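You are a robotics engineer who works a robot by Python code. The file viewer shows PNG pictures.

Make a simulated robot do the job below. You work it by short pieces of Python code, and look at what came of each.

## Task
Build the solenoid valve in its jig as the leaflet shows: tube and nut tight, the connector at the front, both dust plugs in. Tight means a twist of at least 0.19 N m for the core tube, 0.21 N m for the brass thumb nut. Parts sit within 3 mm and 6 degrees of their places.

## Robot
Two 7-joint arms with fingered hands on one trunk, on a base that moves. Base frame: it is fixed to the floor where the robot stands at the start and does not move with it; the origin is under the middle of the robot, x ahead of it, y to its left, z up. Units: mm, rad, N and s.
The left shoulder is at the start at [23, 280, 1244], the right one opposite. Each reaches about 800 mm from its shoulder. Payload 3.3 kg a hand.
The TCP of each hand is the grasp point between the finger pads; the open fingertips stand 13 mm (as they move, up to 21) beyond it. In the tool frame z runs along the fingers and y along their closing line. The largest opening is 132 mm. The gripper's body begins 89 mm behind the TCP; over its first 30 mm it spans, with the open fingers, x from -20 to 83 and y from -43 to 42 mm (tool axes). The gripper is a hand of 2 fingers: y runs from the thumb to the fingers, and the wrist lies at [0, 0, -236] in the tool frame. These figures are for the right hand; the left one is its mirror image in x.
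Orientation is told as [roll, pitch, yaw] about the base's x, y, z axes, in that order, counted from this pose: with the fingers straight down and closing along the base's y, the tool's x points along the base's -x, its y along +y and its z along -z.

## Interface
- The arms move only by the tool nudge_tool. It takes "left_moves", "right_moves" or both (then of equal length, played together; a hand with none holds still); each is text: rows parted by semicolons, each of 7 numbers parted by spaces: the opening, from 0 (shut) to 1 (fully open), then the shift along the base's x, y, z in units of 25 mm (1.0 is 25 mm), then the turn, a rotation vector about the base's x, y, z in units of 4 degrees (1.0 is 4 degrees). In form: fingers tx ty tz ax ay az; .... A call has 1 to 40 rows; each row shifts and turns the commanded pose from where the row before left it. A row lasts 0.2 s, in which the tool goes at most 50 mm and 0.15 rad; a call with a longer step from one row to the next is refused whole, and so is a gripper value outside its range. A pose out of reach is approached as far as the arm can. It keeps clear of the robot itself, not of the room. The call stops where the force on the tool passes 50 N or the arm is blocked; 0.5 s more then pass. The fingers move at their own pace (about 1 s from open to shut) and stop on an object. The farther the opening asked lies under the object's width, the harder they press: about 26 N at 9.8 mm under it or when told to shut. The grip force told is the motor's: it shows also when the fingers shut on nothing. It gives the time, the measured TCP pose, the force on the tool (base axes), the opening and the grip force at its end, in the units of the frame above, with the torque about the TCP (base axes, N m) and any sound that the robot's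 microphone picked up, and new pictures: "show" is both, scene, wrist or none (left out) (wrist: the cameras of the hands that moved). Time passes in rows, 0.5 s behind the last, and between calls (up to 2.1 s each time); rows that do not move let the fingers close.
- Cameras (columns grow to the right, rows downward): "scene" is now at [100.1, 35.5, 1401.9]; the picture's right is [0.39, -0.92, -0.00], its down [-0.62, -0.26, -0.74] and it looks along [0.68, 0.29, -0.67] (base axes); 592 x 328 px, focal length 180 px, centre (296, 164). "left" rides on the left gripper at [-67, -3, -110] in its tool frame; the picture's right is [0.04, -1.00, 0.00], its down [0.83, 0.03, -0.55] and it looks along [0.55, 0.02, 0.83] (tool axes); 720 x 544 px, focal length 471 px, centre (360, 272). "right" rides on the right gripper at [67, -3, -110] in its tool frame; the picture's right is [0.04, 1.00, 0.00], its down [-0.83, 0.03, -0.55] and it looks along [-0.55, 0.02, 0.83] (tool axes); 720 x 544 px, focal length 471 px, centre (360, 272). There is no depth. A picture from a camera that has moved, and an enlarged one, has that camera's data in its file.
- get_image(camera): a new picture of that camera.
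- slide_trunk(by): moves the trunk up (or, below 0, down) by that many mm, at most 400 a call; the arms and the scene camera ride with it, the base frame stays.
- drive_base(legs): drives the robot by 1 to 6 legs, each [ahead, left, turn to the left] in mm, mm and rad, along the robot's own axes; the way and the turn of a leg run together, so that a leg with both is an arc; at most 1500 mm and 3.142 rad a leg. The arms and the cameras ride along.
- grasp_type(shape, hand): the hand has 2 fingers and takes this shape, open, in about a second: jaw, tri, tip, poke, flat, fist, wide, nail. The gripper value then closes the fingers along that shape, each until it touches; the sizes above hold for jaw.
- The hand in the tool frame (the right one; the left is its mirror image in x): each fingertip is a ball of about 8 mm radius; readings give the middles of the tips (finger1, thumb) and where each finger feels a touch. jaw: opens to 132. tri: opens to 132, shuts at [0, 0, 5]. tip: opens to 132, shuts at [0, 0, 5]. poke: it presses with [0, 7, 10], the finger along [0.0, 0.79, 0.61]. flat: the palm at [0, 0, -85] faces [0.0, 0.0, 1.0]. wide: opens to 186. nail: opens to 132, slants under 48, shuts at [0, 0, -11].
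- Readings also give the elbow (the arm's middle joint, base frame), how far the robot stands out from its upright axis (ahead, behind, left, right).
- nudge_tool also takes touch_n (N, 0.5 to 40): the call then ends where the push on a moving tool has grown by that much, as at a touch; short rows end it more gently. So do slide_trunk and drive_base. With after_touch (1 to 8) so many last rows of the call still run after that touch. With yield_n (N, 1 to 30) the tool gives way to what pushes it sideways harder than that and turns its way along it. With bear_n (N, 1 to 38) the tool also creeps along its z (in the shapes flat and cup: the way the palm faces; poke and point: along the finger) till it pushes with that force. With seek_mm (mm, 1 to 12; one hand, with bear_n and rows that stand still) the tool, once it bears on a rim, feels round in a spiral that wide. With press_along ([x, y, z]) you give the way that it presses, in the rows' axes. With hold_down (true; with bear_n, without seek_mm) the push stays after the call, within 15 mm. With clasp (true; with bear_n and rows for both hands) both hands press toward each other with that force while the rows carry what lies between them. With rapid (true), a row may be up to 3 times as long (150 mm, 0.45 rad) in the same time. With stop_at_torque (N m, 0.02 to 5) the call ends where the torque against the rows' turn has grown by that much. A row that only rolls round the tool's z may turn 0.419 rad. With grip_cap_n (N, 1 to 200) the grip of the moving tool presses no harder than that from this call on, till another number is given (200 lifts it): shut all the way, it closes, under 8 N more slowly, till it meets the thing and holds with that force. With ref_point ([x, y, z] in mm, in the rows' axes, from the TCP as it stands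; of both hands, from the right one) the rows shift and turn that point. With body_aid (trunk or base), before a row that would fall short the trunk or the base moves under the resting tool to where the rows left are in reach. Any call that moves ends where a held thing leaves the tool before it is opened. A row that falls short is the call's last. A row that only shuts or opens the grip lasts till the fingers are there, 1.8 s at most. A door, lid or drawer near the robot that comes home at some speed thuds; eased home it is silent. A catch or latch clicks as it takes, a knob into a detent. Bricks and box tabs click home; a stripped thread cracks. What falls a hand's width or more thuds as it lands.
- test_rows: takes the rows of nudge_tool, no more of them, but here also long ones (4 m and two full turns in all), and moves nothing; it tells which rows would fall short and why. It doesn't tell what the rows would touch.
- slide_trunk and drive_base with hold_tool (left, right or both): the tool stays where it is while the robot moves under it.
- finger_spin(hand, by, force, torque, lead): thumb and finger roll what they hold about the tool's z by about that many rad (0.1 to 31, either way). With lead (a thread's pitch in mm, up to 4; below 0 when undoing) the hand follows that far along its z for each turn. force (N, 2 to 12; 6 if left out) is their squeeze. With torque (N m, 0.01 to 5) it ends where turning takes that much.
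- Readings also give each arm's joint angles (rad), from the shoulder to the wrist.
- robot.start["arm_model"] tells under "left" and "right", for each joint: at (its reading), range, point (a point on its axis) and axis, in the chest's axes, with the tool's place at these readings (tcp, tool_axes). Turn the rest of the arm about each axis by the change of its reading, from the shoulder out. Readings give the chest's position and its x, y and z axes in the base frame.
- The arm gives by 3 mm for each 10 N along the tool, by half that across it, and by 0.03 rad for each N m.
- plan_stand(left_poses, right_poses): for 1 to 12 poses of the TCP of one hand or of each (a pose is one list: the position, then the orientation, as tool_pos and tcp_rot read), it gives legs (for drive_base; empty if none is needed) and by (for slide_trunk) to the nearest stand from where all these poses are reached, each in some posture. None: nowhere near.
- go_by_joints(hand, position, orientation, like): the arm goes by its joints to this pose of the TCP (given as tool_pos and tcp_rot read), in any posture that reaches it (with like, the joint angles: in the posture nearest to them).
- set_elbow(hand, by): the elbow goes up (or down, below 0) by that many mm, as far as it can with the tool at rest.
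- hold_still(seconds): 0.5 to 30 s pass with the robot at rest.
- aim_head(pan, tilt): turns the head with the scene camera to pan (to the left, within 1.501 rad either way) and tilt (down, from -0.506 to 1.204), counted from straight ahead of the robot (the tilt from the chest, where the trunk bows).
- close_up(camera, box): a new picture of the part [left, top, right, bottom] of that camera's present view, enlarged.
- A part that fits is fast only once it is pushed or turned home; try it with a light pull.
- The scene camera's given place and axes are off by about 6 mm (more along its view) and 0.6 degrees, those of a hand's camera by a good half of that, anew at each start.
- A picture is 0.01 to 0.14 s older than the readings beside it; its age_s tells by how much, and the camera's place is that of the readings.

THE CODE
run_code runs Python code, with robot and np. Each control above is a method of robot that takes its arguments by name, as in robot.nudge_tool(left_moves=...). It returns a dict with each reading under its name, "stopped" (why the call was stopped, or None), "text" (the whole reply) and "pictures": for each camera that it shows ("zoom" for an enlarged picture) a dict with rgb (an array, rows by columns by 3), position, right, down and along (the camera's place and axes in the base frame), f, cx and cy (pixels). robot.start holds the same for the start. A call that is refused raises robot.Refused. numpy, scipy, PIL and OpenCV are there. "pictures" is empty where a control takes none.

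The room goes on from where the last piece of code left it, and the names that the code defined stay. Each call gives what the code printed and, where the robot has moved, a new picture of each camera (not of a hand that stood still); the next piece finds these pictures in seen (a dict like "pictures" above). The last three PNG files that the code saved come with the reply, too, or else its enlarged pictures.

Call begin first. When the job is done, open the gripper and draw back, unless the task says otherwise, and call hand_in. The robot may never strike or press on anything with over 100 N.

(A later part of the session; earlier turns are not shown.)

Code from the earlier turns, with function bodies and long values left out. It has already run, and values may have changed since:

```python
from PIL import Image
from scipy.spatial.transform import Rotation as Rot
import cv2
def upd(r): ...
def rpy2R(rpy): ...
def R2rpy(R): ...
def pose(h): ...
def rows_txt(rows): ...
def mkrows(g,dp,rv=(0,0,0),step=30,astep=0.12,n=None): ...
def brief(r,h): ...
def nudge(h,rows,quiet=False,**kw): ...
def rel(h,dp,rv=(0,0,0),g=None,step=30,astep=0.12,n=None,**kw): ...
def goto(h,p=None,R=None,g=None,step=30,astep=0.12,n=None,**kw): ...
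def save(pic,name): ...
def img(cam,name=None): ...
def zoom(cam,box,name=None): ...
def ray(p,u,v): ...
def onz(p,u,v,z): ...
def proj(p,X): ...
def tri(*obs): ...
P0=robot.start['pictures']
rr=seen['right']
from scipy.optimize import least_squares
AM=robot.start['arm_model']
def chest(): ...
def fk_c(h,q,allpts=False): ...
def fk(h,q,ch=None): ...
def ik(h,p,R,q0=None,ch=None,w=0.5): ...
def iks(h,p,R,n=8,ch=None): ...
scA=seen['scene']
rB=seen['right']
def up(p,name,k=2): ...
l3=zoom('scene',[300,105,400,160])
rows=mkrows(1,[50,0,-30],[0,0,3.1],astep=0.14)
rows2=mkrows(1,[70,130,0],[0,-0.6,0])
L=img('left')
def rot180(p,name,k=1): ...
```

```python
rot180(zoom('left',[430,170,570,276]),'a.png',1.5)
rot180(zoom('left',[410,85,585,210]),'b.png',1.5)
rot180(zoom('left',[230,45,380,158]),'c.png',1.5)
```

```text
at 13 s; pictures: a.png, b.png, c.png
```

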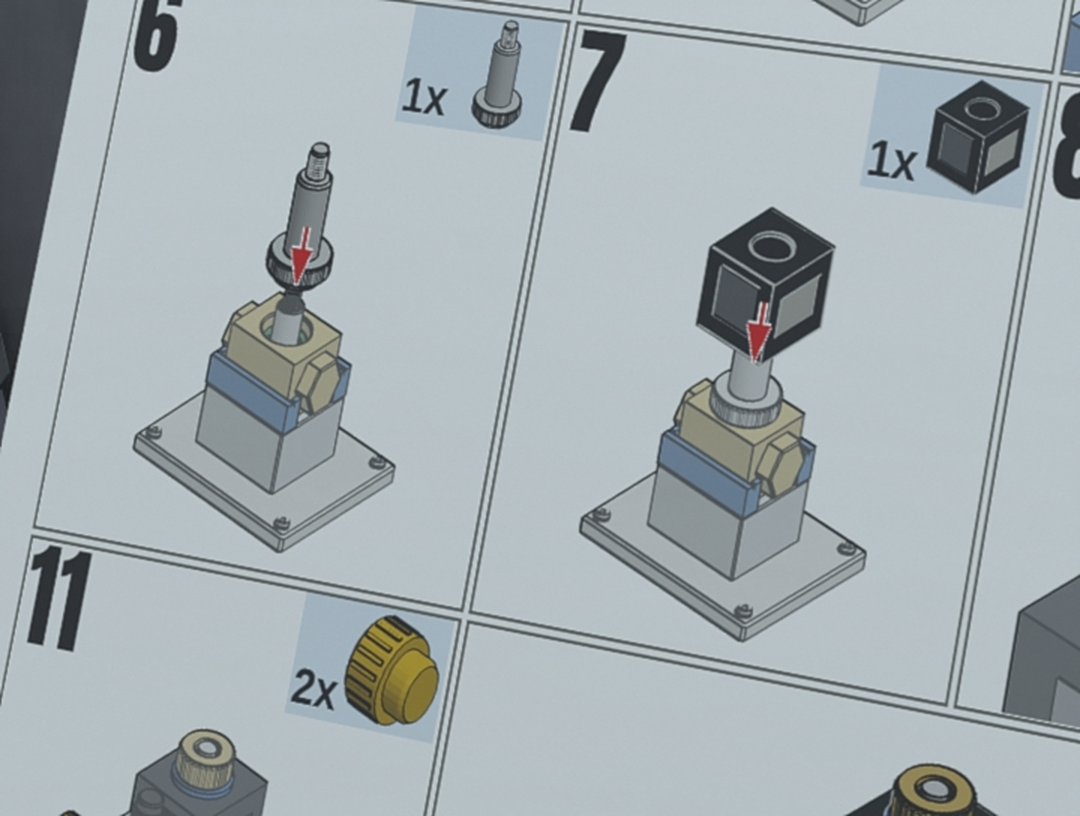

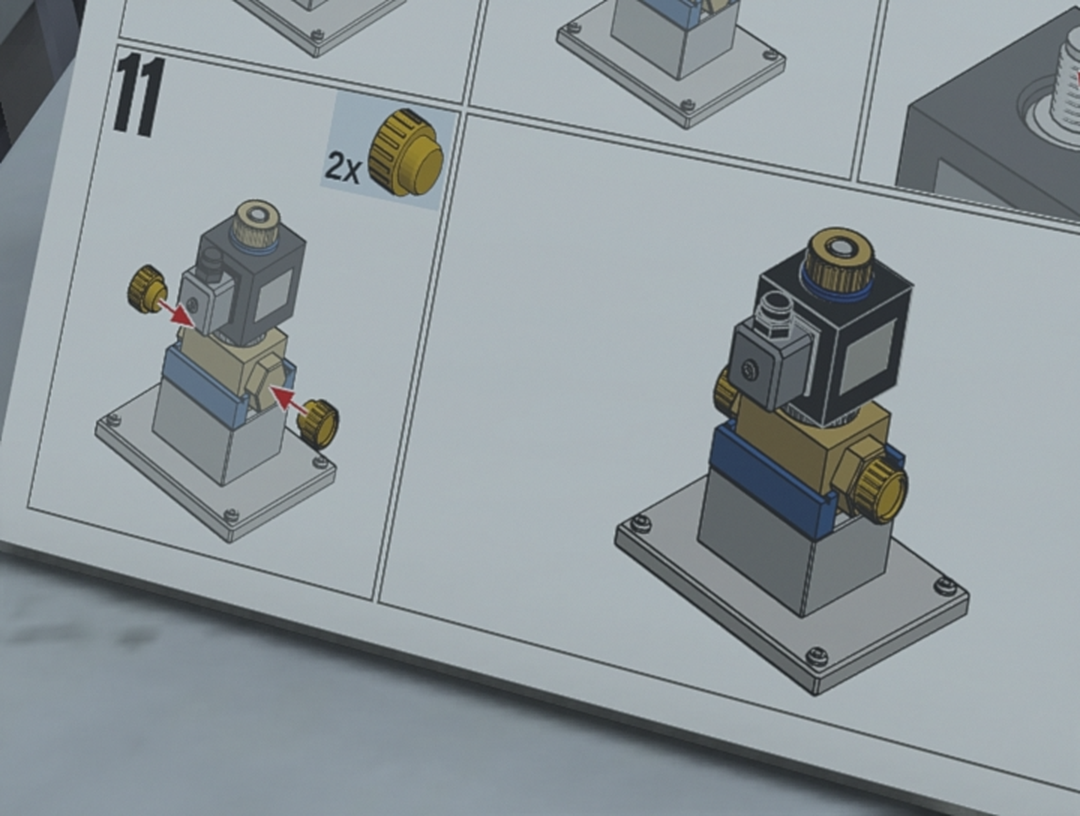

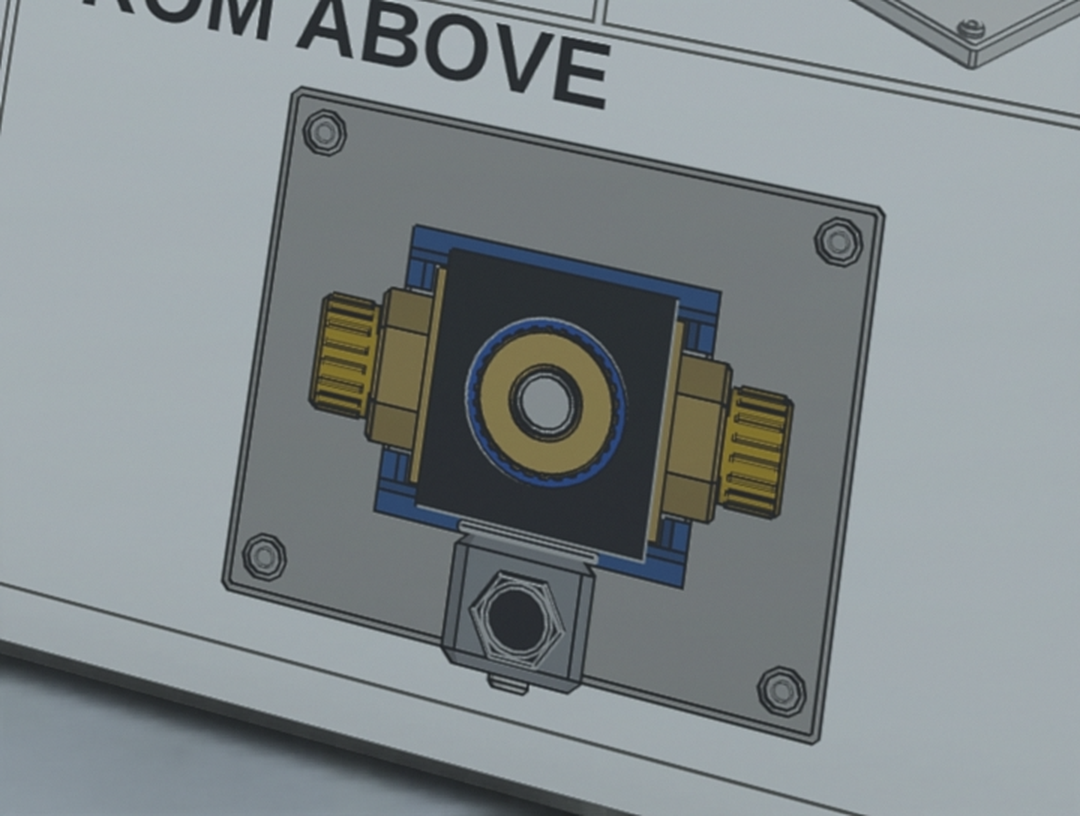

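```python
r=goto('left',[330,540,1170],rpy2R([0,0,3.1]))
p,R=pose('right')
print(robot.test_rows(right_moves=rows_txt(mkrows(1,np.array([500,200,1120])-p,[0,-0.3,0])))['text'])
r=goto('right',[500,200,1120],rpy2R([0,-0.3,0]))
rC=img('right'); rot180(rC,'a.png',1.5)
print(r['text'])
```

```text
left t 14.4 pos [327.4, 540.9, 1170.9] rot [-0.001, 0.001, 3.097] F [-0.6, -0.3, -0.7] T [-0.01, -0.02, -0.03] w 131.8 gf 0.0 stop None
right hand would fall short: row 8 (row 8: the arm would meet the robot's body; short by 19.0 mm and 0.017 rad; the last pose is in reach with the trunk moved by 50.0 mm; with body_aid the robot looks for a place from which the rows are in reach)
right fingertips at the last pose, as now bent (base frame): [[502.0, 275.0, 1117.0], [502.0, 127.0, 1117.0]]
right t 16.5 pos [487.2, 190.6, 1125.9] rot [-0.002, -0.276, 0.0] F [-0.2, 0.7, 0.1] T [0.03, 0.0, -0.01] w 132.0 gf 0.0 stop None
time: 16.5
left_tool_pos: [327.3, 540.9, 1171.1]
left_tcp_rot: [-0.001, 0.001, 3.097]
left_ft_force: [-0.5, 0.3, -1.1]
left_wrist_torque: [-0.04, 0.01, -0.02]
left_gripper_width: 131.8
left_gripper_force: 0.1
left_shape: jaw
left_fingertips: [[0.3, 73.9, 4.3], [-0.7, -75.4, 5.5]]
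left_joint angles: [2.71, 0.632, -2.232, 1.941, -1.395, 0.82, 1.035]
left_elbow: [145.3, 664.5, 1459.8]
right_tool_pos: [487.2, 190.6, 1125.9]
right_tcp_rot: [-0.002, -0.276, 0.0]
right_ft_force: [-0.2, 0.7, 0.1]
right_wrist_torque: [0.03, 0.0, -0.01]
right_gripper_width: 132.0
right_gripper_force: 0.0
right_shape: jaw
right_fingertips: [[0.1, 74.7, 5.0], [0.4, -73.6, 5.4]]
right_joint angles: [2.307, -0.222, -2.164, 1.133, -1.105, 0.677, 1.388]
right_elbow: [242.4, 39.2, 1413.9]
right hand out of reach, approached as far as the arm can: row 8 (row 8: the arm would meet the robot's body; short by 16.0 mm and 0.017 rad)
right joints allow a turn about the tool's z of: [1.745, -0.524]
trunk travel left (down, up): [-525.0, 236.0]
robot x, y, heading: [-1.2, 227.8, 0.001]
stands out: [500.0, 280.0, 509.0, 341.0]
chest position: [7.8, 232.8, 1242.7]
chest axes: [[0.9998, 0.0012, -0.018], [-0.0013, 1.0, -0.0015], [0.018, 0.0015, 0.9998]]
head pan, tilt: [0.396, 0.735]
at 16 s; pictures: scene, right, left, a.png
```

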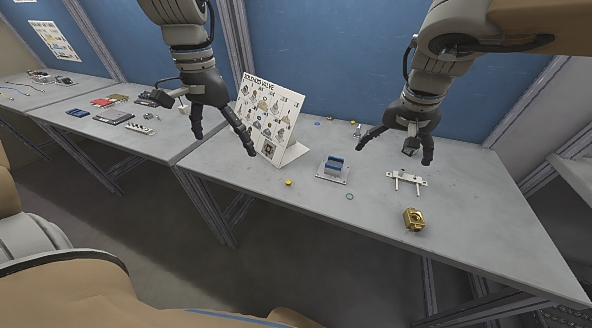

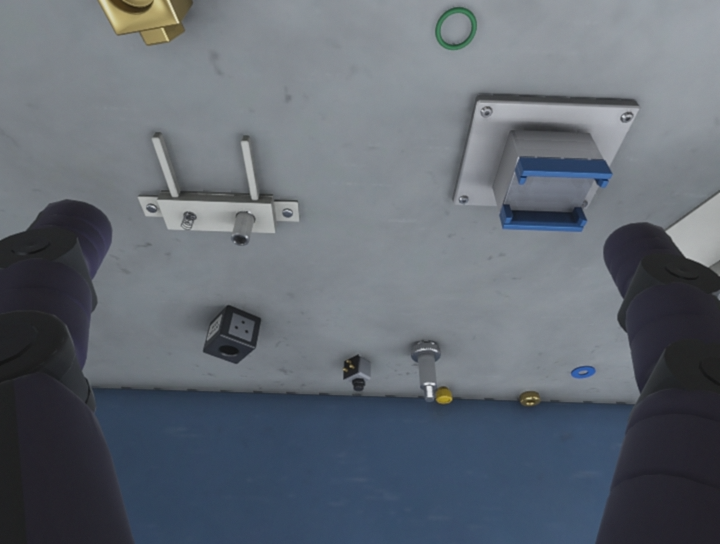

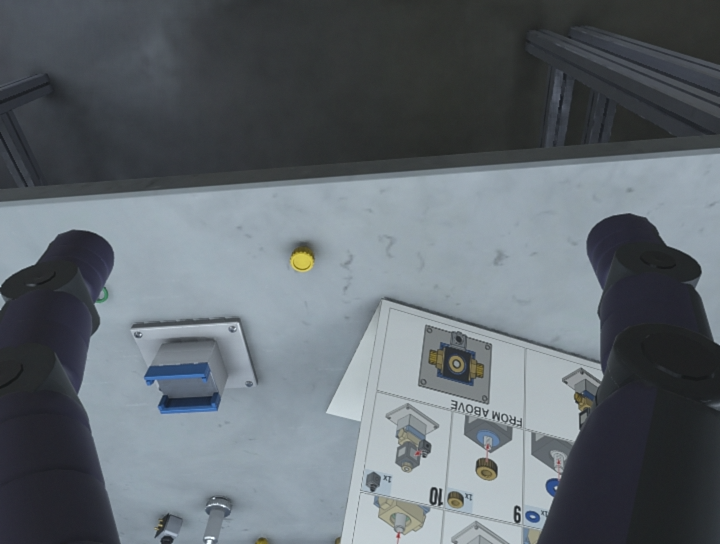

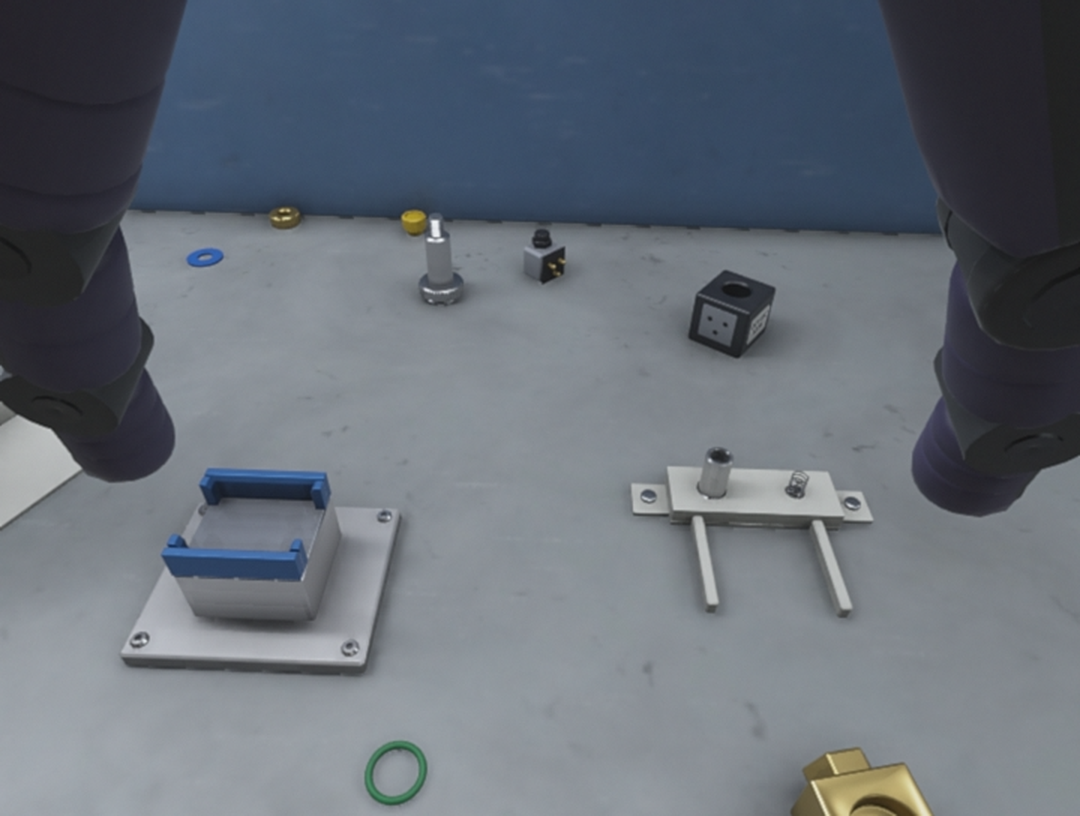

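```python
lC=seen['left']
print('oring',tri((rB,527,282),(rC,456,28)))
print('screw rack R',tri((P0['right'],363,427),(rr,484,394),(rB,297,387),(rC,152,208)))
print('screw rack L',tri((P0['right'],481,429),(rr,584,397),(rB,397,390),(rC,287,213)))
print('jig screw FR',tri((rB,546,328),(rC,486,111),(lC,138,333)))
print('jig screw FL',tri((rC,626,117),(lC,232,328),(L,42,63)))
print('tube top',tri((rC,430,397),(L,122,271),(l3,707/2,228/2)))
for n,(u,v) in dict(washer=(583,372),nut=(530,397),plug=(444,393),tube=(426,349),conn=(357,366),coil=(233,325),wall1=(100,388),wall2=(620,404)).items():
    print(n,onz(rC,u,v,905))
print('plug1',onz(lC,303,255,905))
print('edge',onz(lC,0,202,902),onz(lC,700,150,902))
for rpy in [[0,0,0],[0,-0.3,0],[0,-0.6,0],[0,-0.9,0]]:
  for p in [[960,480,905],[1010,430,910]]:
    print(rpy,p,robot.plan_stand(right_poses=[p+rpy])['text'].replace('\n',' '))
```

```text
oring (array([520.373, 254.02 , 888.744]), [0.05, 0.05])
screw rack R (array([689.889,   6.609, 889.609]), [0.71, 1.13, 1.69, 0.56])
screw rack L (array([687.217, 130.861, 891.489]), [0.82, 1.56, 1.09, 0.56])
jig screw FR (array([570.862, 283.551, 901.671]), [0.47, 0.76, 0.56])
jig screw FL (array([573.768, 387.98 , 897.739]), [1.29, 4.72, 3.98])
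tube top (array([917.646, 287.773, 956.936]), [3.87, 7.28, 8.72])
washer [936.82  501.217 905.   ]
nut [1013.045  454.857  905.   ]
plug [1008.726  329.918  905.   ]
tube [892.455 287.219 905.   ]
conn [939.738 203.503 905.   ]
coil [853.626  56.214 905.   ]
wall1 [1025.593 -161.318  905.   ]
wall2 [1026.664  592.156  905.   ]
plug1 [486.899 473.377 905.   ]
edge [411.652 215.23  902.   ] [415.913 814.582 902.   ]
[0, 0, 0] [960, 480, 905] legs: [[300.0, 225.0, 0.0], [0.0, 0.0, 1.047]] by: -100.0
[0, 0, 0] [1010, 430, 910] legs: [[300.0, 300.0, 0.0], [0.0, 0.0, 1.047]] by: -100.0
[0, -0.3, 0] [960, 480, 905] legs: [[225.0, 225.0, 0.0], [0.0, 0.0, 1.047]] by: 0.0
[0, -0.3, 0] [1010, 430, 910] legs: [[300.0, 75.0, 0.0], [0.0, 0.0, 1.047]] by: -100.0
[0, -0.6, 0] [960, 480, 905] legs: [[300.0, 225.0, 0.0], [0.0, 0.0, 0.524]] by: -100.0
[0, -0.6, 0] [1010, 430, 910] legs: [[300.0, 300.0, 0.0], [0.0, 0.0, 0.524]] by: -100.0
[0, -0.9, 0] [960, 480, 905] legs: [[300.0, 300.0, 0.0], [0.0, 0.0, 0.262]] by: -100.0
[0, -0.9, 0] [1010, 430, 910] legs: [[300.0, 225.0, 0.0], [0.0, 0.0, 0.524]] by: -100.0
at 16 s; pictures: scene
```

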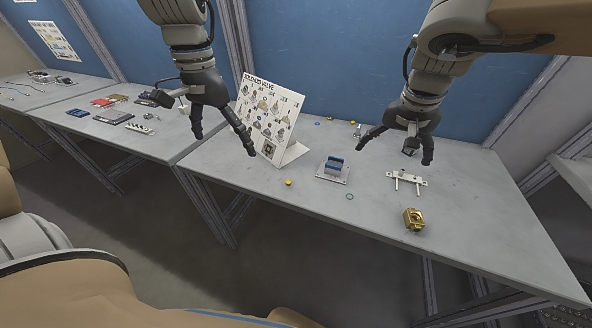

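```python
La=P0['left']; Lb=dict(La); Lb['position']=La['position']+np.array([-13.7,113.3,31.4])
for n,a,b in [('base',(345,35),(393,20)),('s1',(386,92),(447,75)),('s2',(415,143),(490,125)),('s3',(458,222),(548,197)),('torso',(352,378),(492,337)),('stripe',(388,448),(549,391)),('s3R',(595,217),(700,194)),('s2R',(592,143),(665,122)),('s1R',(573,90),(637,72)),('ring',(482,300),(567,265))]:
    print(n,tri((La,*a),(Lb,*b)))
# reach of the wrist
for h in ['right']:
    m=AM[h]; pts=np.array(m['point']); print(np.linalg.norm(pts[3]-pts[1]),np.linalg.norm(pts[5]-pts[3]),np.linalg.norm(np.array(m['tcp'])-pts[5]))
print(tri((P0['right'],100,172),(rB,100,168)))
print(tri((rr,197,181),(scA,468,263)),tri((rr,203,167),(scA,466,267)))
```

```text
base (array([210.999, 237.359, 104.365]), [4.63, 4.63])
s1 (array([152.244, 159.072, 418.979]), [2.1, 2.1])
s2 (array([124.571, 126.763, 627.189]), [0.8, 0.8])
s3 (array([ 86.64 ,  92.469, 801.41 ]), [0.31, 0.31])
torso (array([  77.808,  215.023, 1038.171]), [1.55, 1.55])
stripe (array([  82.442,  190.851, 1103.11 ]), [0.33, 0.33])
s3R (array([128.118, -23.546, 886.811]), [3.87, 3.87])
s2R (array([ 124.154, -116.865,  650.778]), [0.87, 0.87])
s1R (array([ 162.344, -136.969,  505.817]), [1.48, 1.48])
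ring (array([ 10.385,  68.282, 846.285]), [5.01, 5.01])
292.58766207753877 239.96522664752908 236.34673680844423
(array([ 544.915, -359.633,  571.303]), [16.32, 16.32])
(array([ 413.639, -296.664,  918.128]), [4.25, 4.25]) (array([ 400.522, -289.413,  918.839]), [4.28, 4.28])
at 16 s; pictures: none, as the robot has not moved
```

```python
def ch_at(x,y,hd,z=1243):
    C=Rot.from_euler('z',hd).as_matrix()@np.array([[0.9998,0,-0.0178],[0,1,0],[0.0178,0,0.9998]]).T
    return np.array([x,y,z])+Rot.from_euler('z',hd).apply([8,0,0]),C
qn=np.array([2.365,-0.0,-1.946,1.489,-1.107,0.805,1.0])
for st in [(220,330,0),(220,430,0),(250,400,0),(200,300,0.3),(200,350,0.3),(180,300,0.5)]:
    print(st)
    for n,p,yaw in [('body',[480,50,915],0),('rack',[690,70,930],0),('oring',[520,254,890],0),('jig',[615,335,970],0),('jigH',[615,335,1100],0)]:
        q,e,mg=ik('right',np.array(p,float),rpy2R([0,0,yaw]),qn,ch_at(*st))
        print('   ',n,q,round(e,1),round(mg,2))
```

```text
(220, 330, 0)
    body [ 1.916  0.744 -2.149  2.413 -1.159 -0.089  1.58 ] 0.0 0.1
    rack [ 1.84   0.354 -2.16   1.3   -1.147  0.359  0.952] 0.0 0.32
    oring [ 1.779 -0.005 -2.021  1.874 -1.087  0.056  1.848] 0.0 0.38
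    jig [ 1.951 -0.316 -2.081  1.176 -1.109  0.554  1.531] 0.0 0.09
    jigH [ 2.327 -0.348 -2.183  1.148 -1.01   0.98   1.56 ] 0.0 0.05
(220, 430, 0)
    body [ 1.945  1.174 -2.145  2.323 -1.303 -0.062  1.102] 0.0 0.16
    rack [ 1.84   0.558 -2.184  1.238 -1.185  0.355  0.683] 0.0 0.28
    oring [ 1.798  0.331 -2.083  2.108 -1.091 -0.043  1.714] 0.0 0.37
    jig [ 1.986  0.033 -2.069  1.566 -1.09   0.403  1.529] 0.0 0.38
    jigH [ 2.336  0.006 -2.106  1.509 -1.094  0.78   1.487] 0.0 0.37
(250, 400, 0)
    body [ 1.959  1.098 -2.189  2.497 -1.267 -0.12   1.329] 0.0 0.02
    rack [ 1.878  0.6   -2.161  1.489 -1.17   0.272  0.873] 0.0 0.3
    oring [ 1.8    0.206 -2.068  2.174 -1.081 -0.071  1.898] 0.0 0.34
    jig [ 1.997 -0.031 -2.025  1.637 -1.08   0.381  1.668] 0.0 0.37
    jigH [ 2.353 -0.032 -2.024  1.583 -1.077  0.762  1.63 ] 0.0 0.37
(200, 300, 0.3)
    body [ 2.135  0.842 -2.566  2.513 -0.937 -0.151  1.722] 27.3 0.0
    rack [ 1.92   0.784 -2.161  1.691 -1.197  0.191  1.174] 0.0 0.27
    oring [ 1.792  0.198 -2.056  2.069 -1.087 -0.025  2.115] 0.0 0.38
    jig [ 1.971 -0.    -2.075  1.478 -1.103  0.429  1.781] 0.0 0.36
    jigH [ 2.319 -0.038 -2.132  1.42  -1.103  0.809  1.74 ] 0.0 0.36
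(200, 350, 0.3)
    body [ 2.222  1.221 -2.566  2.513 -1.168 -0.131  1.451] 25.6 0.0
    rack [ 1.939  0.921 -2.172  1.69  -1.235  0.172  1.034] 0.0 0.23
    oring [ 1.8    0.36  -2.09   2.219 -1.097 -0.095  2.083] 0.0 0.29
    jig [ 1.999  0.169 -2.079  1.684 -1.096  0.357  1.796] 0.0 0.37
    jigH [ 2.351  0.138 -2.113  1.627 -1.115  0.733  1.748] 0.0 0.35
(180, 300, 0.5)
    body [ 2.19   1.321 -2.566  2.513 -1.204 -0.14   1.576] 49.8 0.0
    rack [ 1.993  1.131 -2.173  1.851 -1.305  0.099  1.181] 0.0 0.16
    oring [ 1.799  0.426 -2.098  2.247 -1.107 -0.109  2.243] 0.0 0.27
    jig [ 2.004  0.285 -2.102  1.721 -1.112  0.337  1.907] 0.0 0.35
    jigH [ 2.36   0.238 -2.154  1.661 -1.141  0.712  1.855] 0.0 0.33
at 16 s; pictures: none, as the robot has not moved
```

```python
r=goto('right',[360,60,1130],rpy2R([0,0,0]))
r=upd(robot.drive_base(legs=[[0,200,0]])); print(r['stopped'],r['robot x, y, heading'])
r=upd(robot.drive_base(legs=[[200,0,0]],touch_n=10)); print(r['text'])
```

```text
right t 18.4 pos [361.2, 59.6, 1130.2] rot [0.005, -0.013, 0.004] F [0.0, -0.3, -0.2] T [0.03, -0.01, 0.01] w 132.0 gf 0.1 stop None
None [1.5, 431.6, 0.001]
time: 24.6
left_tool_pos: [531.0, 742.2, 1169.9]
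left_tcp_rot: [0.001, 0.0, 3.096]
left_ft_force: [-0.6, 0.4, 0.4]
left_wrist_torque: [-0.01, 0.01, -0.02]
left_gripper_width: 131.8
left_gripper_force: 0.1
left_shape: jaw
left_fingertips: [[0.3, 73.9, 4.3], [-0.7, -75.4, 5.5]]
left_joint angles: [2.71, 0.634, -2.234, 1.939, -1.396, 0.82, 1.03]
left_elbow: [347.0, 867.6, 1460.4]
right_tool_pos: [560.9, 259.5, 1129.9]
right_tcp_rot: [0.004, -0.007, 0.001]
right_ft_force: [-0.1, 0.0, 0.4]
right_wrist_torque: [-0.02, 0.0, 0.02]
right_gripper_width: 132.0
right_gripper_force: 0.1
right_shape: jaw
right_fingertips: [[0.1, 74.7, 5.0], [0.4, -73.6, 5.4]]
right_joint angles: [2.463, 0.309, -2.044, 1.833, -1.185, 0.747, 1.471]
right_elbow: [418.1, 86.6, 1454.0]
trunk travel left (down, up): [-524.0, 237.0]
robot x, y, heading: [201.6, 434.1, -0.001]
stands out: [400.0, 312.0, 508.0, 408.0]
chest position: [208.0, 434.5, 1242.8]
chest axes: [[0.9998, -0.0006, -0.0183], [0.0005, 1.0, -0.0007], [0.0183, 0.0007, 0.9998]]
head pan, tilt: [0.396, 0.735]
at 25 s; pictures: scene, right, left
```

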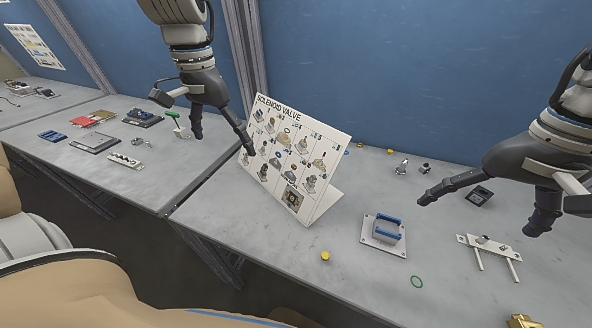

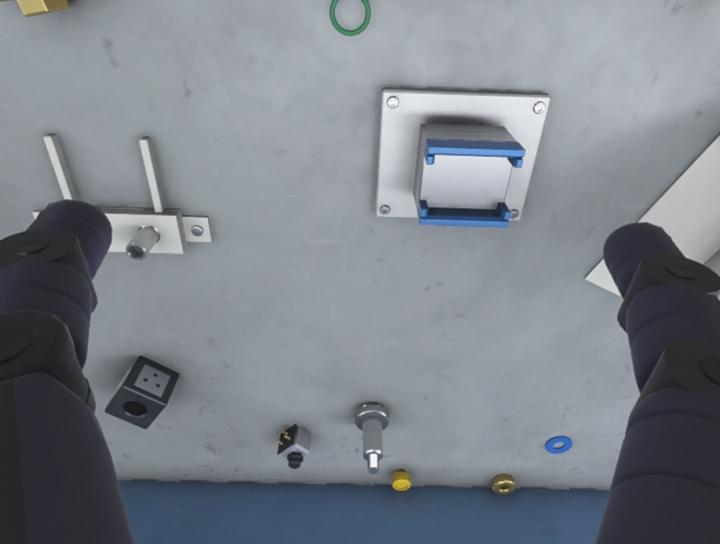

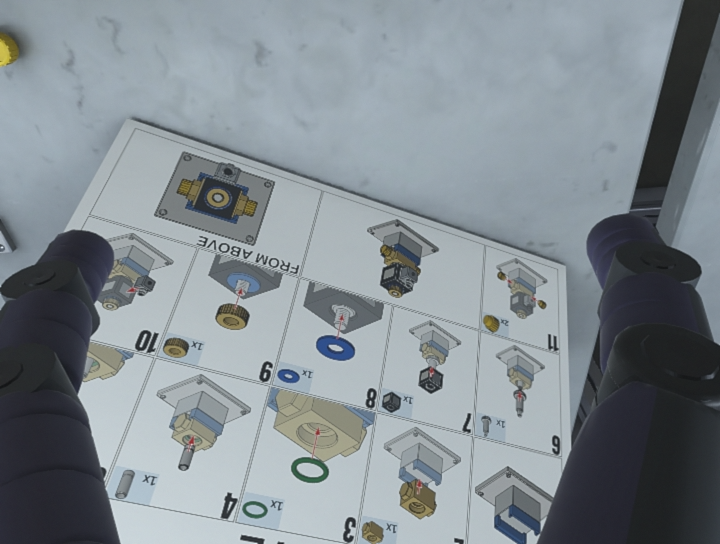

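```python
cal={'right':[],'left':[]}
def snap(h,store=True):
    r=upd(robot.hold_still(seconds=0.5))
    p=img(h); P,R=pose(h); p['P']=P; p['R']=R; p['h']=h
    if store: cal[h].append(p)
    return p
def turn_to(h,p,rpy,**kw):
    # goes by yaw without taking the short way round
    return goto(h,p,rpy2R(rpy),**kw)
tgt=np.array([565,275.])
for yaw,z,tl in [(0,1020,0),(-0.6,1060,0),(-1.2,1020,0),(-0.3,1080,0.3),(0.5,1020,0.25),(1.2,1060,0),(1.9,1020,0),(2.6,1060,0.2),(3.2,1020,0),(2.2,1080,0.3),(0.8,1040,-0.15)]:
    off=(z+110-890)*np.tan(0.585-tl)-67+110*np.sin(tl)
    xy=tgt-off*np.array([np.cos(yaw),np.sin(yaw)])
    r=turn_to('right',[*xy,z],[0,tl,yaw],astep=0.14)
    if r['stopped']: break
    snap('right')
ims=[cv2.resize(p['rgb'],(360,272)) for p in cal['right']]
while len(ims)%4: ims.append(np.zeros_like(ims[0]))
Image.fromarray(np.vstack([np.hstack(ims[i:i+4]) for i in range(0,len(ims),4)])).save('a.png')
```

```text
right t 26.5 pos [473.7, 276.6, 1020.6] rot [-0.002, 0.0, 0.003] F [0.1, 0.0, -0.2] T [0.0, 0.01, 0.01] w 132.0 gf 0.0 stop None
right t 28.6 pos [465.7, 342.3, 1060.0] rot [-0.001, 0.003, -0.602] F [0.2, 0.0, 0.5] T [0.02, 0.0, 0.0] w 132.0 gf 0.0 stop None
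right t 30.6 pos [533.5, 360.1, 1020.8] rot [-0.001, -0.003, -1.198] F [0.1, 0.2, -0.2] T [0.01, -0.02, -0.01] w 132.0 gf 0.0 stop None
right t 33.5 pos [514.0, 289.8, 1079.0] rot [0.004, 0.301, -0.306] F [1.4, 0.1, 0.5] T [0.0, 0.01, -0.03] w 132.0 gf 0.0 stop None
right t 35.6 pos [522.9, 255.7, 1019.8] rot [0.001, 0.255, 0.511] F [-0.1, -0.2, 0.7] T [0.0, -0.02, -0.02] w 132.0 gf 0.1 stop None
right t 37.8 pos [523.6, 161.9, 1060.3] rot [-0.002, -0.004, 1.201] F [0.0, 0.2, -0.7] T [-0.01, -0.02, 0.01] w 132.0 gf 0.0 stop None
right t 40.7 pos [594.4, 190.7, 1022.2] rot [-0.002, -0.002, 1.899] F [0.1, -0.2, 0.2] T [0.01, 0.0, -0.02] w 132.0 gf 0.2 stop None
right t 43.0 pos [623.3, 238.4, 1059.6] rot [0.0, 0.202, 2.601] F [-0.1, -0.4, -0.1] T [-0.02, 0.01, -0.01] w 132.0 gf 0.0 stop None
right t 45.7 pos [657.6, 280.7, 1019.7] rot [-0.001, 0.0, -3.085] F [1.1, -0.8, 0.0] T [0.01, -0.02, -0.04] w 132.0 gf 0.1 stop None
right t 48.3 pos [595.0, 232.5, 1080.5] rot [0.001, 0.302, 2.201] F [-0.2, 0.2, 0.5] T [0.02, 0.01, 0.03] w 132.0 gf 0.0 stop None
right t 52.2 pos [473.7, 173.0, 1043.2] rot [-0.025, -0.109, 0.923] F [-0.7, 0.1, 1.2] T [0.01, -0.02, -0.02] w 132.0 gf 0.1 stop None
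at 53 s; pictures: scene, right, a.png
```

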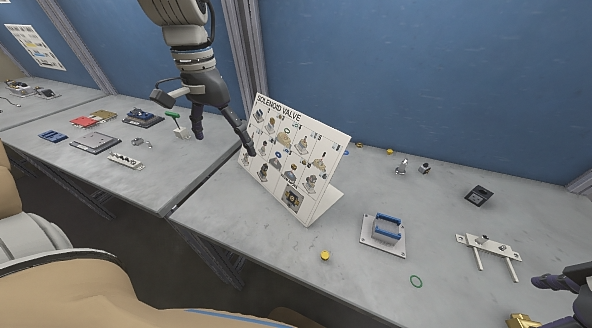

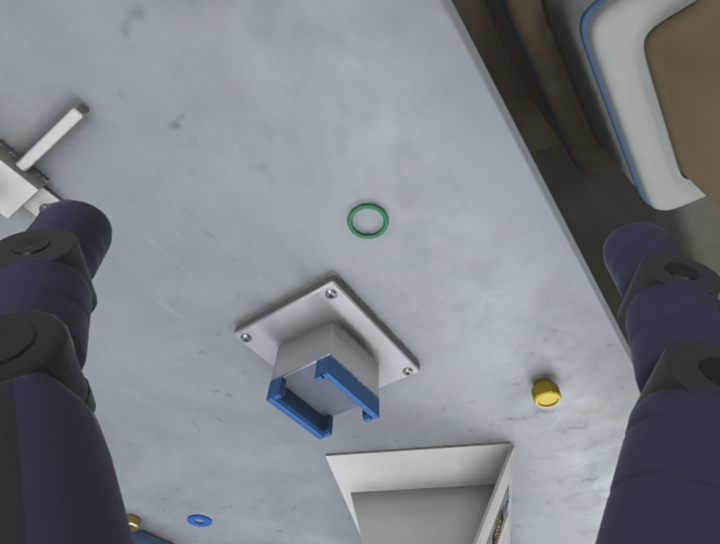

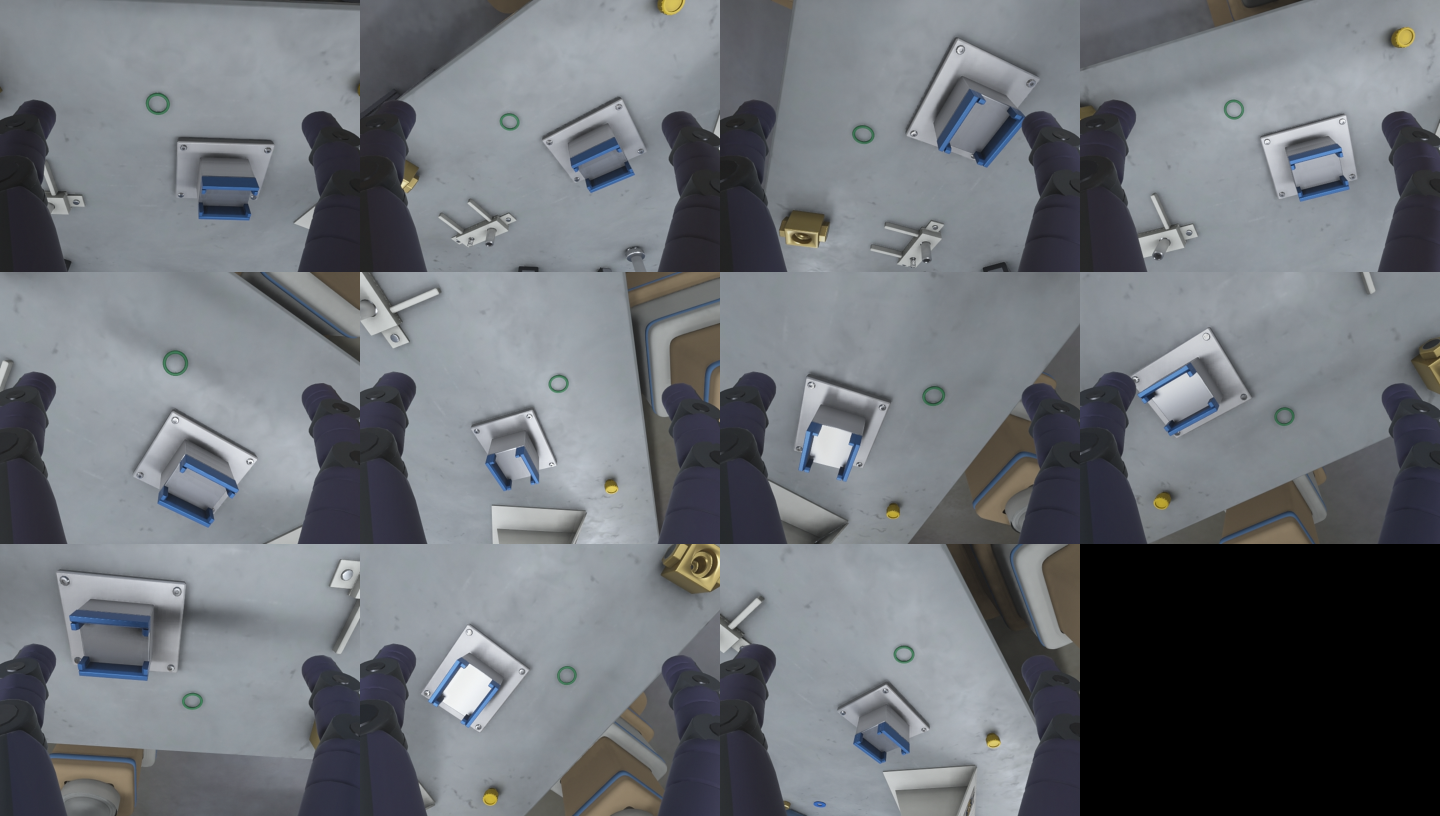

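```python
def Rc(p): return np.array([p['right'],p['down'],p['along']]).T
def corr(p,x):
    q=dict(p); R=Rc(p); U,_,Vt=np.linalg.svd(R); R=U@Vt
    q['position']=np.array(p['position'])+R@x[:3]; R2=R@Rot.from_rotvec(x[3:6]).as_matrix()
    q['right'],q['down'],q['along']=R2.T; return q
def blob(p,kind):
    a=p['rgb'].astype(float); r,g,b=a[...,0],a[...,1],a[...,2]
    if kind=='green': s=(g-np.maximum(r,b*0.95))/(g+20)>0.12
    if kind=='yellow': s=((np.minimum(r,g)-b)/(r+20)>0.6)
    if kind=='blue': s=((b-r)/(b+20)>0.5)
    return s
def ring_center(p,kind='green'):
    m=blob(p,kind).astype(np.uint8); m=cv2.morphologyEx(m,cv2.MORPH_CLOSE,np.ones((3,3),np.uint8))
    cs,_=cv2.findContours(m,cv2.RETR_EXTERNAL,cv2.CHAIN_APPROX_NONE)
    c=max(cs,key=cv2.contourArea); e=cv2.fitEllipse(cv2.convexHull(c)) if 0 else cv2.fitEllipse(c)
    return np.array(e[0])+0.5,e[1]
obs=[ring_center(p) for p in cal['right']]
def res(x):
    return np.concatenate([proj(corr(p,x),x[6:9])-o[0] for p,o in zip(cal['right'],obs)]+[x[:3]/3*0.5,x[3:6]/0.006*0.5])
x0=np.r_[np.zeros(6),520,254,888]
s=least_squares(res,x0,x_scale=[1,1,1,.003,.003,.003,1,1,1]); print(s.x); print(res(s.x)[:22].reshape(-1,2).T)
print(res(np.r_[np.zeros(6),s.x[6:]])[:22].reshape(-1,2).T)
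print([round(max(o[1])*np.linalg.norm(p['position']-s.x[6:])/p['f'],1) for p,o in zip(cal['right'],obs)])
for p in cal['right'][:4]: print(p['R'].T@(p['position']-p['P']), p['R'].T@p['along'])
```

```text
[ -1.364   0.881   0.312   0.002   0.002  -0.002 526.935 252.039 881.304]
[[-1.415  0.944 -0.442 -1.246  1.264  0.458 -1.622 -0.698  1.219  0.54
   1.107]
 [-0.767 -0.151  0.865 -0.304  0.582  1.961 -0.173  0.925 -1.022 -1.233
  -0.699]]
[[-2.713  0.158 -1.356 -2.141 -0.244 -0.501 -2.785 -1.522  0.37  -0.291
   0.081]
 [ 0.056  0.385  1.541  0.272  1.41   2.328  0.274  1.217 -0.661 -0.962
  -0.217]]
[np.float64(27.8), np.float64(27.6), np.float64(28.1), np.float64(27.7), np.float64(28.2), np.float64(27.3), np.float64(28.2), np.float64(27.9), np.float64(27.7), np.float64(27.8), np.float64(27.2)]
[  67.905   -1.814 -108.997] [-0.553  0.021  0.833]
[  67.147   -4.071 -110.307] [-0.552  0.022  0.834]
[  68.793   -4.673 -110.532] [-0.551  0.024  0.834]
[  69.619   -1.683 -109.804] [-0.552  0.023  0.834]
at 53 s; pictures: none, as the robot has not moved
```

```python
def mount(h):
    t=np.mean([p['R'].T@(p['position']-p['P']) for p in cal[h]],0)
    M=Rot.from_matrix([p['R'].T@Rc(p) for p in cal[h]]).mean().as_matrix()
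    return t,M
tm,Mm=mount('right'); print(tm)
for p in cal['right']: print(p['R'].T@(p['position']-p['P'])-tm, 1000*Rot.from_matrix(Mm.T@p['R'].T@Rc(p)).as_rotvec())
def mix(p,a,tm=tm,Mm=Mm):
    q=dict(p); pos2=p['P']+p['R']@tm; R2=p['R']@Mm; R1=Rc(p)
    q['position']=(1-a)*p['position']+a*pos2
    R=Rot.from_matrix([R1,R2]).mean([1-a+1e-9,a+1e-9]).as_matrix(); q['right'],q['down'],q['along']=R.T; return q
for a in [0,0.25,0.5,0.75,1]:
    ps=[mix(p,a) for p in cal['right']]
    def res(x): return np.concatenate([proj(corr(p,x),x[6:9])-o[0] for p,o in zip(ps,obs)]+[x[:3]/3*0.5,x[3:6]/0.006*0.5])
    s=least_squares(res,x0,x_scale=[1,1,1,.003,.003,.003,1,1,1]); print(a,s.x,res(s.x)[:22].std())
for i in range(3):
    r=upd(robot.hold_still(seconds=0.5)); p=img('right'); print(r['right_tool_pos'],r['right_tcp_rot'],p['position'],p['along'],ring_center(p)[0])
```

```text
[  67.548   -3.009 -109.757]
[0.357 1.195 0.76 ] [-0.098 -1.577  2.275]
[-0.401 -1.062 -0.551] [ 0.727 -1.06  -2.816]
[ 1.245 -1.664 -0.775] [2.298 1.08  1.338]
[ 2.071  1.326 -0.047] [ 0.841 -0.079  1.287]
[-0.255 -0.894 -0.436] [-0.799 -1.562 -2.717]
[-0.074  0.782  0.49 ] [ 0.69   1.095 -1.265]
[ 0.262  1.552 -0.276] [-1.078  0.041 -0.755]
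[ 0.043 -0.842 -0.219] [-0.107  2.216  0.465]
[-2.527 -0.928  1.161] [-0.745  0.596  1.567]
[-1.136 -0.324 -0.642] [-1.24  -0.918  0.724]
[0.415 0.857 0.535] [-0.489  0.167 -0.104]
0 [ -1.364   0.881   0.312   0.002   0.002  -0.002 526.935 252.039 881.304] 1.003123514228249
0.25 [ -1.984   1.322   0.612   0.003   0.004  -0.003 527.262 251.939 881.553] 0.8327965455138296
0.5 [ -2.597   1.807   0.42    0.004   0.006  -0.004 527.533 251.801 881.814] 0.7884368573869918
0.75 [ -3.202   2.335  -0.26    0.005   0.008  -0.005 527.75  251.625 882.087] 0.8887294520130354
1 [ -3.798   2.904  -1.41    0.006   0.009  -0.006 527.913 251.411 882.369] 1.0925665805128324
[473.5, 173.0, 1043.2] [-0.025, -0.109, 0.923] [ 425.1  110.  1144.4] [ 0.384  0.512 -0.768] [367.919 221.289]
[473.5, 173.0, 1043.2] [-0.025, -0.109, 0.923] [ 425.1  110.  1144.4] [ 0.384  0.512 -0.768] [367.962 221.169]
[473.5, 173.0, 1043.2] [-0.025, -0.109, 0.923] [ 425.1  110.  1144.4] [ 0.384  0.512 -0.768] [367.968 221.194]
at 54 s; pictures: scene
```

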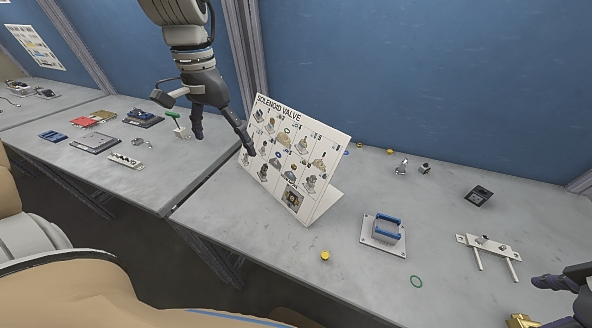

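```python
sift=cv2.SIFT_create(nfeatures=3000,contrastThreshold=0.008,edgeThreshold=8)
def fingermask(p):
    a=p['rgb'].astype(int); m=np.ones(a.shape[:2],np.uint8)
    m[190:,:135]=0; m[210:,590:]=0; return m
def planar(p,z,box=(380,860,-60,560),k=1.5):
    # rectified top view of the plane z; rows along -x, columns along -y
    xs=np.arange(box[1],box[0],-1/k); ys=np.arange(box[3],box[2],-1/k)
    X,Y=np.meshgrid(xs,ys,indexing='ij'); D=np.stack([X,Y,np.full_like(X,z)],-1)-p['position']
    zz=D@p['along']; u=p['cx']+p['f']*(D@p['right'])/zz-0.5; v=p['cy']+p['f']*(D@p['down'])/zz-0.5
    return cv2.remap(p['rgb'],u.astype(np.float32),v.astype(np.float32),cv2.INTER_CUBIC),u,v
xc=np.array([-2.6,1.8,0.4,0.004,0.006,-0.004])
ps=[corr(mix(p,0.5),xc) for p in cal['right']]
recs=[]
for p in ps:
    im,u,v=planar(p,880.5); g=cv2.cvtColor(im,cv2.COLOR_RGB2GRAY).astype(np.float32)
    valid=(u>5)&(u<714)&(v>5)&(v<538)&~((u<140)&(v>190))&~((u>590)&(v>210))
    lg=np.log(g+5); hp=cv2.GaussianBlur(lg,(0,0),1.2)-cv2.GaussianBlur(lg,(0,0),7)
    recs.append((hp*valid,valid,u,v))
W=sum(r[1].astype(float) for r in recs)
st=np.array([np.where(r[1],r[0],np.nan) for r in recs])
import warnings; warnings.simplefilter('ignore')
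med=np.nan_to_num(np.nanmedian(st,0))
Image.fromarray(np.clip(128+med*1500,0,255).astype(np.uint8)).save('a.png')
Image.fromarray(np.clip(128+recs[0][0]*1500,0,255).astype(np.uint8)).save('b.png')
```

```text
at 54 s; pictures: a.png, b.png
```

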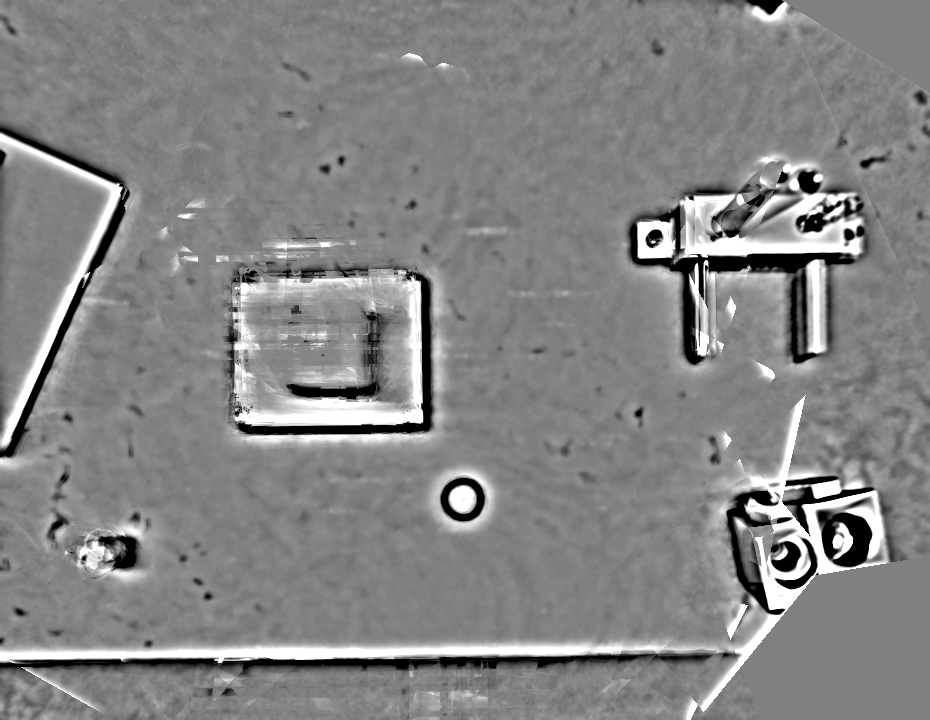

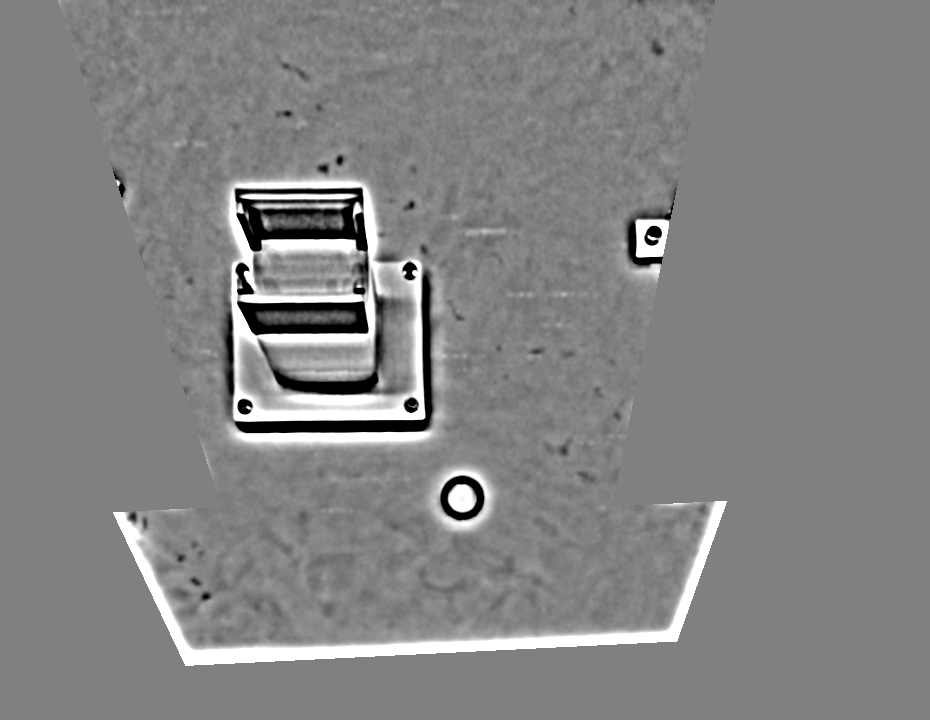

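```python
LM=[(323,168),(339,160),(285,114),(295,70),(656,48),(410,205),(638,413),(565,447),(207,596),(196,581),(182,558),(58,522),(66,475),(20,611),(536,351),(148,643),(714,450),(875,160),(921,97),(455,314),(586,476),(422,249)]
box=(380,860,-60,560);K=1.5
def lm_xy(c,r): return np.array([box[1]-r/K,box[3]-c/K])
def match(p,z=880.5,sr=7,hw=12,thr=0.6):
    im,u,v=planar(p,z); g=cv2.cvtColor(im,cv2.COLOR_RGB2GRAY).astype(np.float32)
    valid=(u>5)&(u<714)&(v>5)&(v<538)
    lg=np.log(g+5); hp=cv2.GaussianBlur(lg,(0,0),1.2)-cv2.GaussianBlur(lg,(0,0),7)
    out={}
    for i,(c,r) in enumerate(LM):
        w=hw+sr
        if r-w<0 or c-w<0 or r+w>=hp.shape[0] or c+w>=hp.shape[1]: continue
        if not valid[r-w:r+w+1,c-w:c+w+1].all(): continue
        T=med[r-hw:r+hw+1,c-hw:c+hw+1].astype(np.float32); A=hp[r-w:r+w+1,c-w:c+w+1]
        if A.std()>2.5*T.std(): continue
        cc=cv2.matchTemplate(A,T,cv2.TM_CCOEFF_NORMED); _,mx,_,(a,b)=cv2.minMaxLoc(cc)
        if mx<thr or a in(0,2*sr) or b in(0,2*sr): continue
        da=0.5*(cc[b,a-1]-cc[b,a+1])/(cc[b,a-1]-2*cc[b,a]+cc[b,a+1]); db=0.5*(cc[b-1,a]-cc[b+1,a])/(cc[b-1,a]-2*cc[b,a]+cc[b+1,a])
        out[i]=proj(p,[*lm_xy(c+a+da-sr,r+b+db-sr),z])
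    return out
ms=[match(p,thr=0.7) for p in ps]; print([len(m) for m in ms])
base=[mix(p,0.5) for p in cal['right']]
def pert(p,d):
    q=dict(p); Rd=Rot.from_rotvec(d[3:]).as_matrix(); q['position']=p['position']+d[:3]
    for k in ('right','down','along'): q[k]=Rd@p[k]
    return q
nv=len(base); nl=len(LM)
def unpack(x): return x[:6],x[6:9],x[9],x[10:10+2*nl].reshape(-1,2),x[10+2*nl:].reshape(-1,6)
L0=np.array([lm_xy(*l) for l in LM])
def res(x):
    he,O,z,Lx,D=unpack(x); out=[]
    for j,p in enumerate(base):
        q=corr(pert(p,D[j]),he); out.append((proj(q,O)-obs[j][0])/0.25)
        for i,uv in ms[j].items(): out.append((proj(q,[*Lx[i],z])-uv)/0.4)
    out+= [he[:3]/3,he[3:]/0.006,(D/np.array([.6,.6,.4,.0009,.0009,.0011])).ravel(),(Lx-L0).ravel()/10]
    return np.concatenate(out)
x0=np.r_[xc,527.5,251.8,881.8,880.5,L0.ravel(),np.zeros(6*nv)]
xs=np.r_[1,1,1,.003,.003,.003,np.ones(4+2*nl),np.tile([1,1,1,.002,.002,.002],nv)]
s=least_squares(res,x0,x_scale=xs,loss='soft_l1'); he,O,zt,Lx,D=unpack(s.x)
cov=np.linalg.inv(s.jac.T@s.jac); print(he[:3],1000*he[3:],O,zt); print(np.sqrt(np.diag(cov))[:10]); print(D[:,:3].T,1000*D[:,3:].T); print(np.std(res(s.x)[:150]))
```

```text
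[14, 12, 7, 14, 9, 18, 12, 12, 5, 15, 16]
[-0.478  0.507  4.807] [-0.464 -1.101 -3.572] [528.204 252.264 882.12 ] 880.679277114775
[0.656 0.931 2.449 0.001 0.002 0.003 0.359 0.331 1.782 1.782]
[[-0.354  0.5   -0.149 -0.844  0.782 -0.303  0.472 -0.134  0.168  0.465
  -0.615]
 [-0.422  0.095 -0.439  0.359  0.052  0.789  0.14   0.529 -0.577 -0.277
  -0.056]
 [ 0.34   0.335 -0.207  0.403 -0.035  0.438 -0.292 -0.844 -0.232 -0.173
   0.082]] [[-0.476 -0.152 -0.053  0.187  0.018  1.454 -0.199 -0.224 -0.37  -0.461
   0.29 ]
 [-0.194 -0.731  0.257  0.184 -0.332 -0.425 -0.221 -0.193 -0.471 -0.614
   0.486]
 [-0.228  0.76  -0.603  1.044 -0.464 -0.749 -0.089  0.155 -0.028  0.338
   0.305]]
0.43927031941264316
at 54 s; pictures: none, as the robot has not moved
```

```python
HE={'right':he.copy(),'left':np.zeros(6)}
MT={'right':(np.array([67.5,-3.0,-109.8]),Mm)}
def fix(p,h=None):
    h=h or p['h']
    q=mix(p,0.5,*MT[h]) if h in MT else p
    return corr(q,HE[h])
def look(h,box=None,name=None,k=1.5,flip=True):
    P,R=pose(h)
    p=img(h) if box is None else zoom(h,box)
    p['P']=P;p['R']=R;p['h']=h
    q=fix(p)
    if name:
        im=Image.fromarray(p['rgb'])
        if k!=1: im=im.resize((int(im.width*k),int(im.height*k)),Image.LANCZOS)
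        im.save(name)
    return q
def test(h,p,rpy,g=1):
    P,R=pose(h); rv=Rot.from_matrix(rpy2R(rpy)@R.T).as_rotvec()
    print(robot.test_rows(**{h+'_moves':rows_txt(mkrows(g,np.array(p)-P,rv))})['text'])
test('right',[470,55,1010],[0,0.2,0])
r=goto('right',[470,55,1010],rpy2R([0,0.2,0]))
b1=look('right')
```

```text
every row is in reach
right fingertips at the last pose, as now bent (base frame): [[468.0, 128.0, 1004.0], [469.0, -20.0, 1004.0]]
right t 56.6 pos [469.3, 53.9, 1008.0] rot [0.0, 0.197, 0.001] F [-0.2, 0.5, 0.0] T [0.03, -0.01, 0.0] w 132.0 gf 0.0 stop None
at 57 s; pictures: scene, right
```

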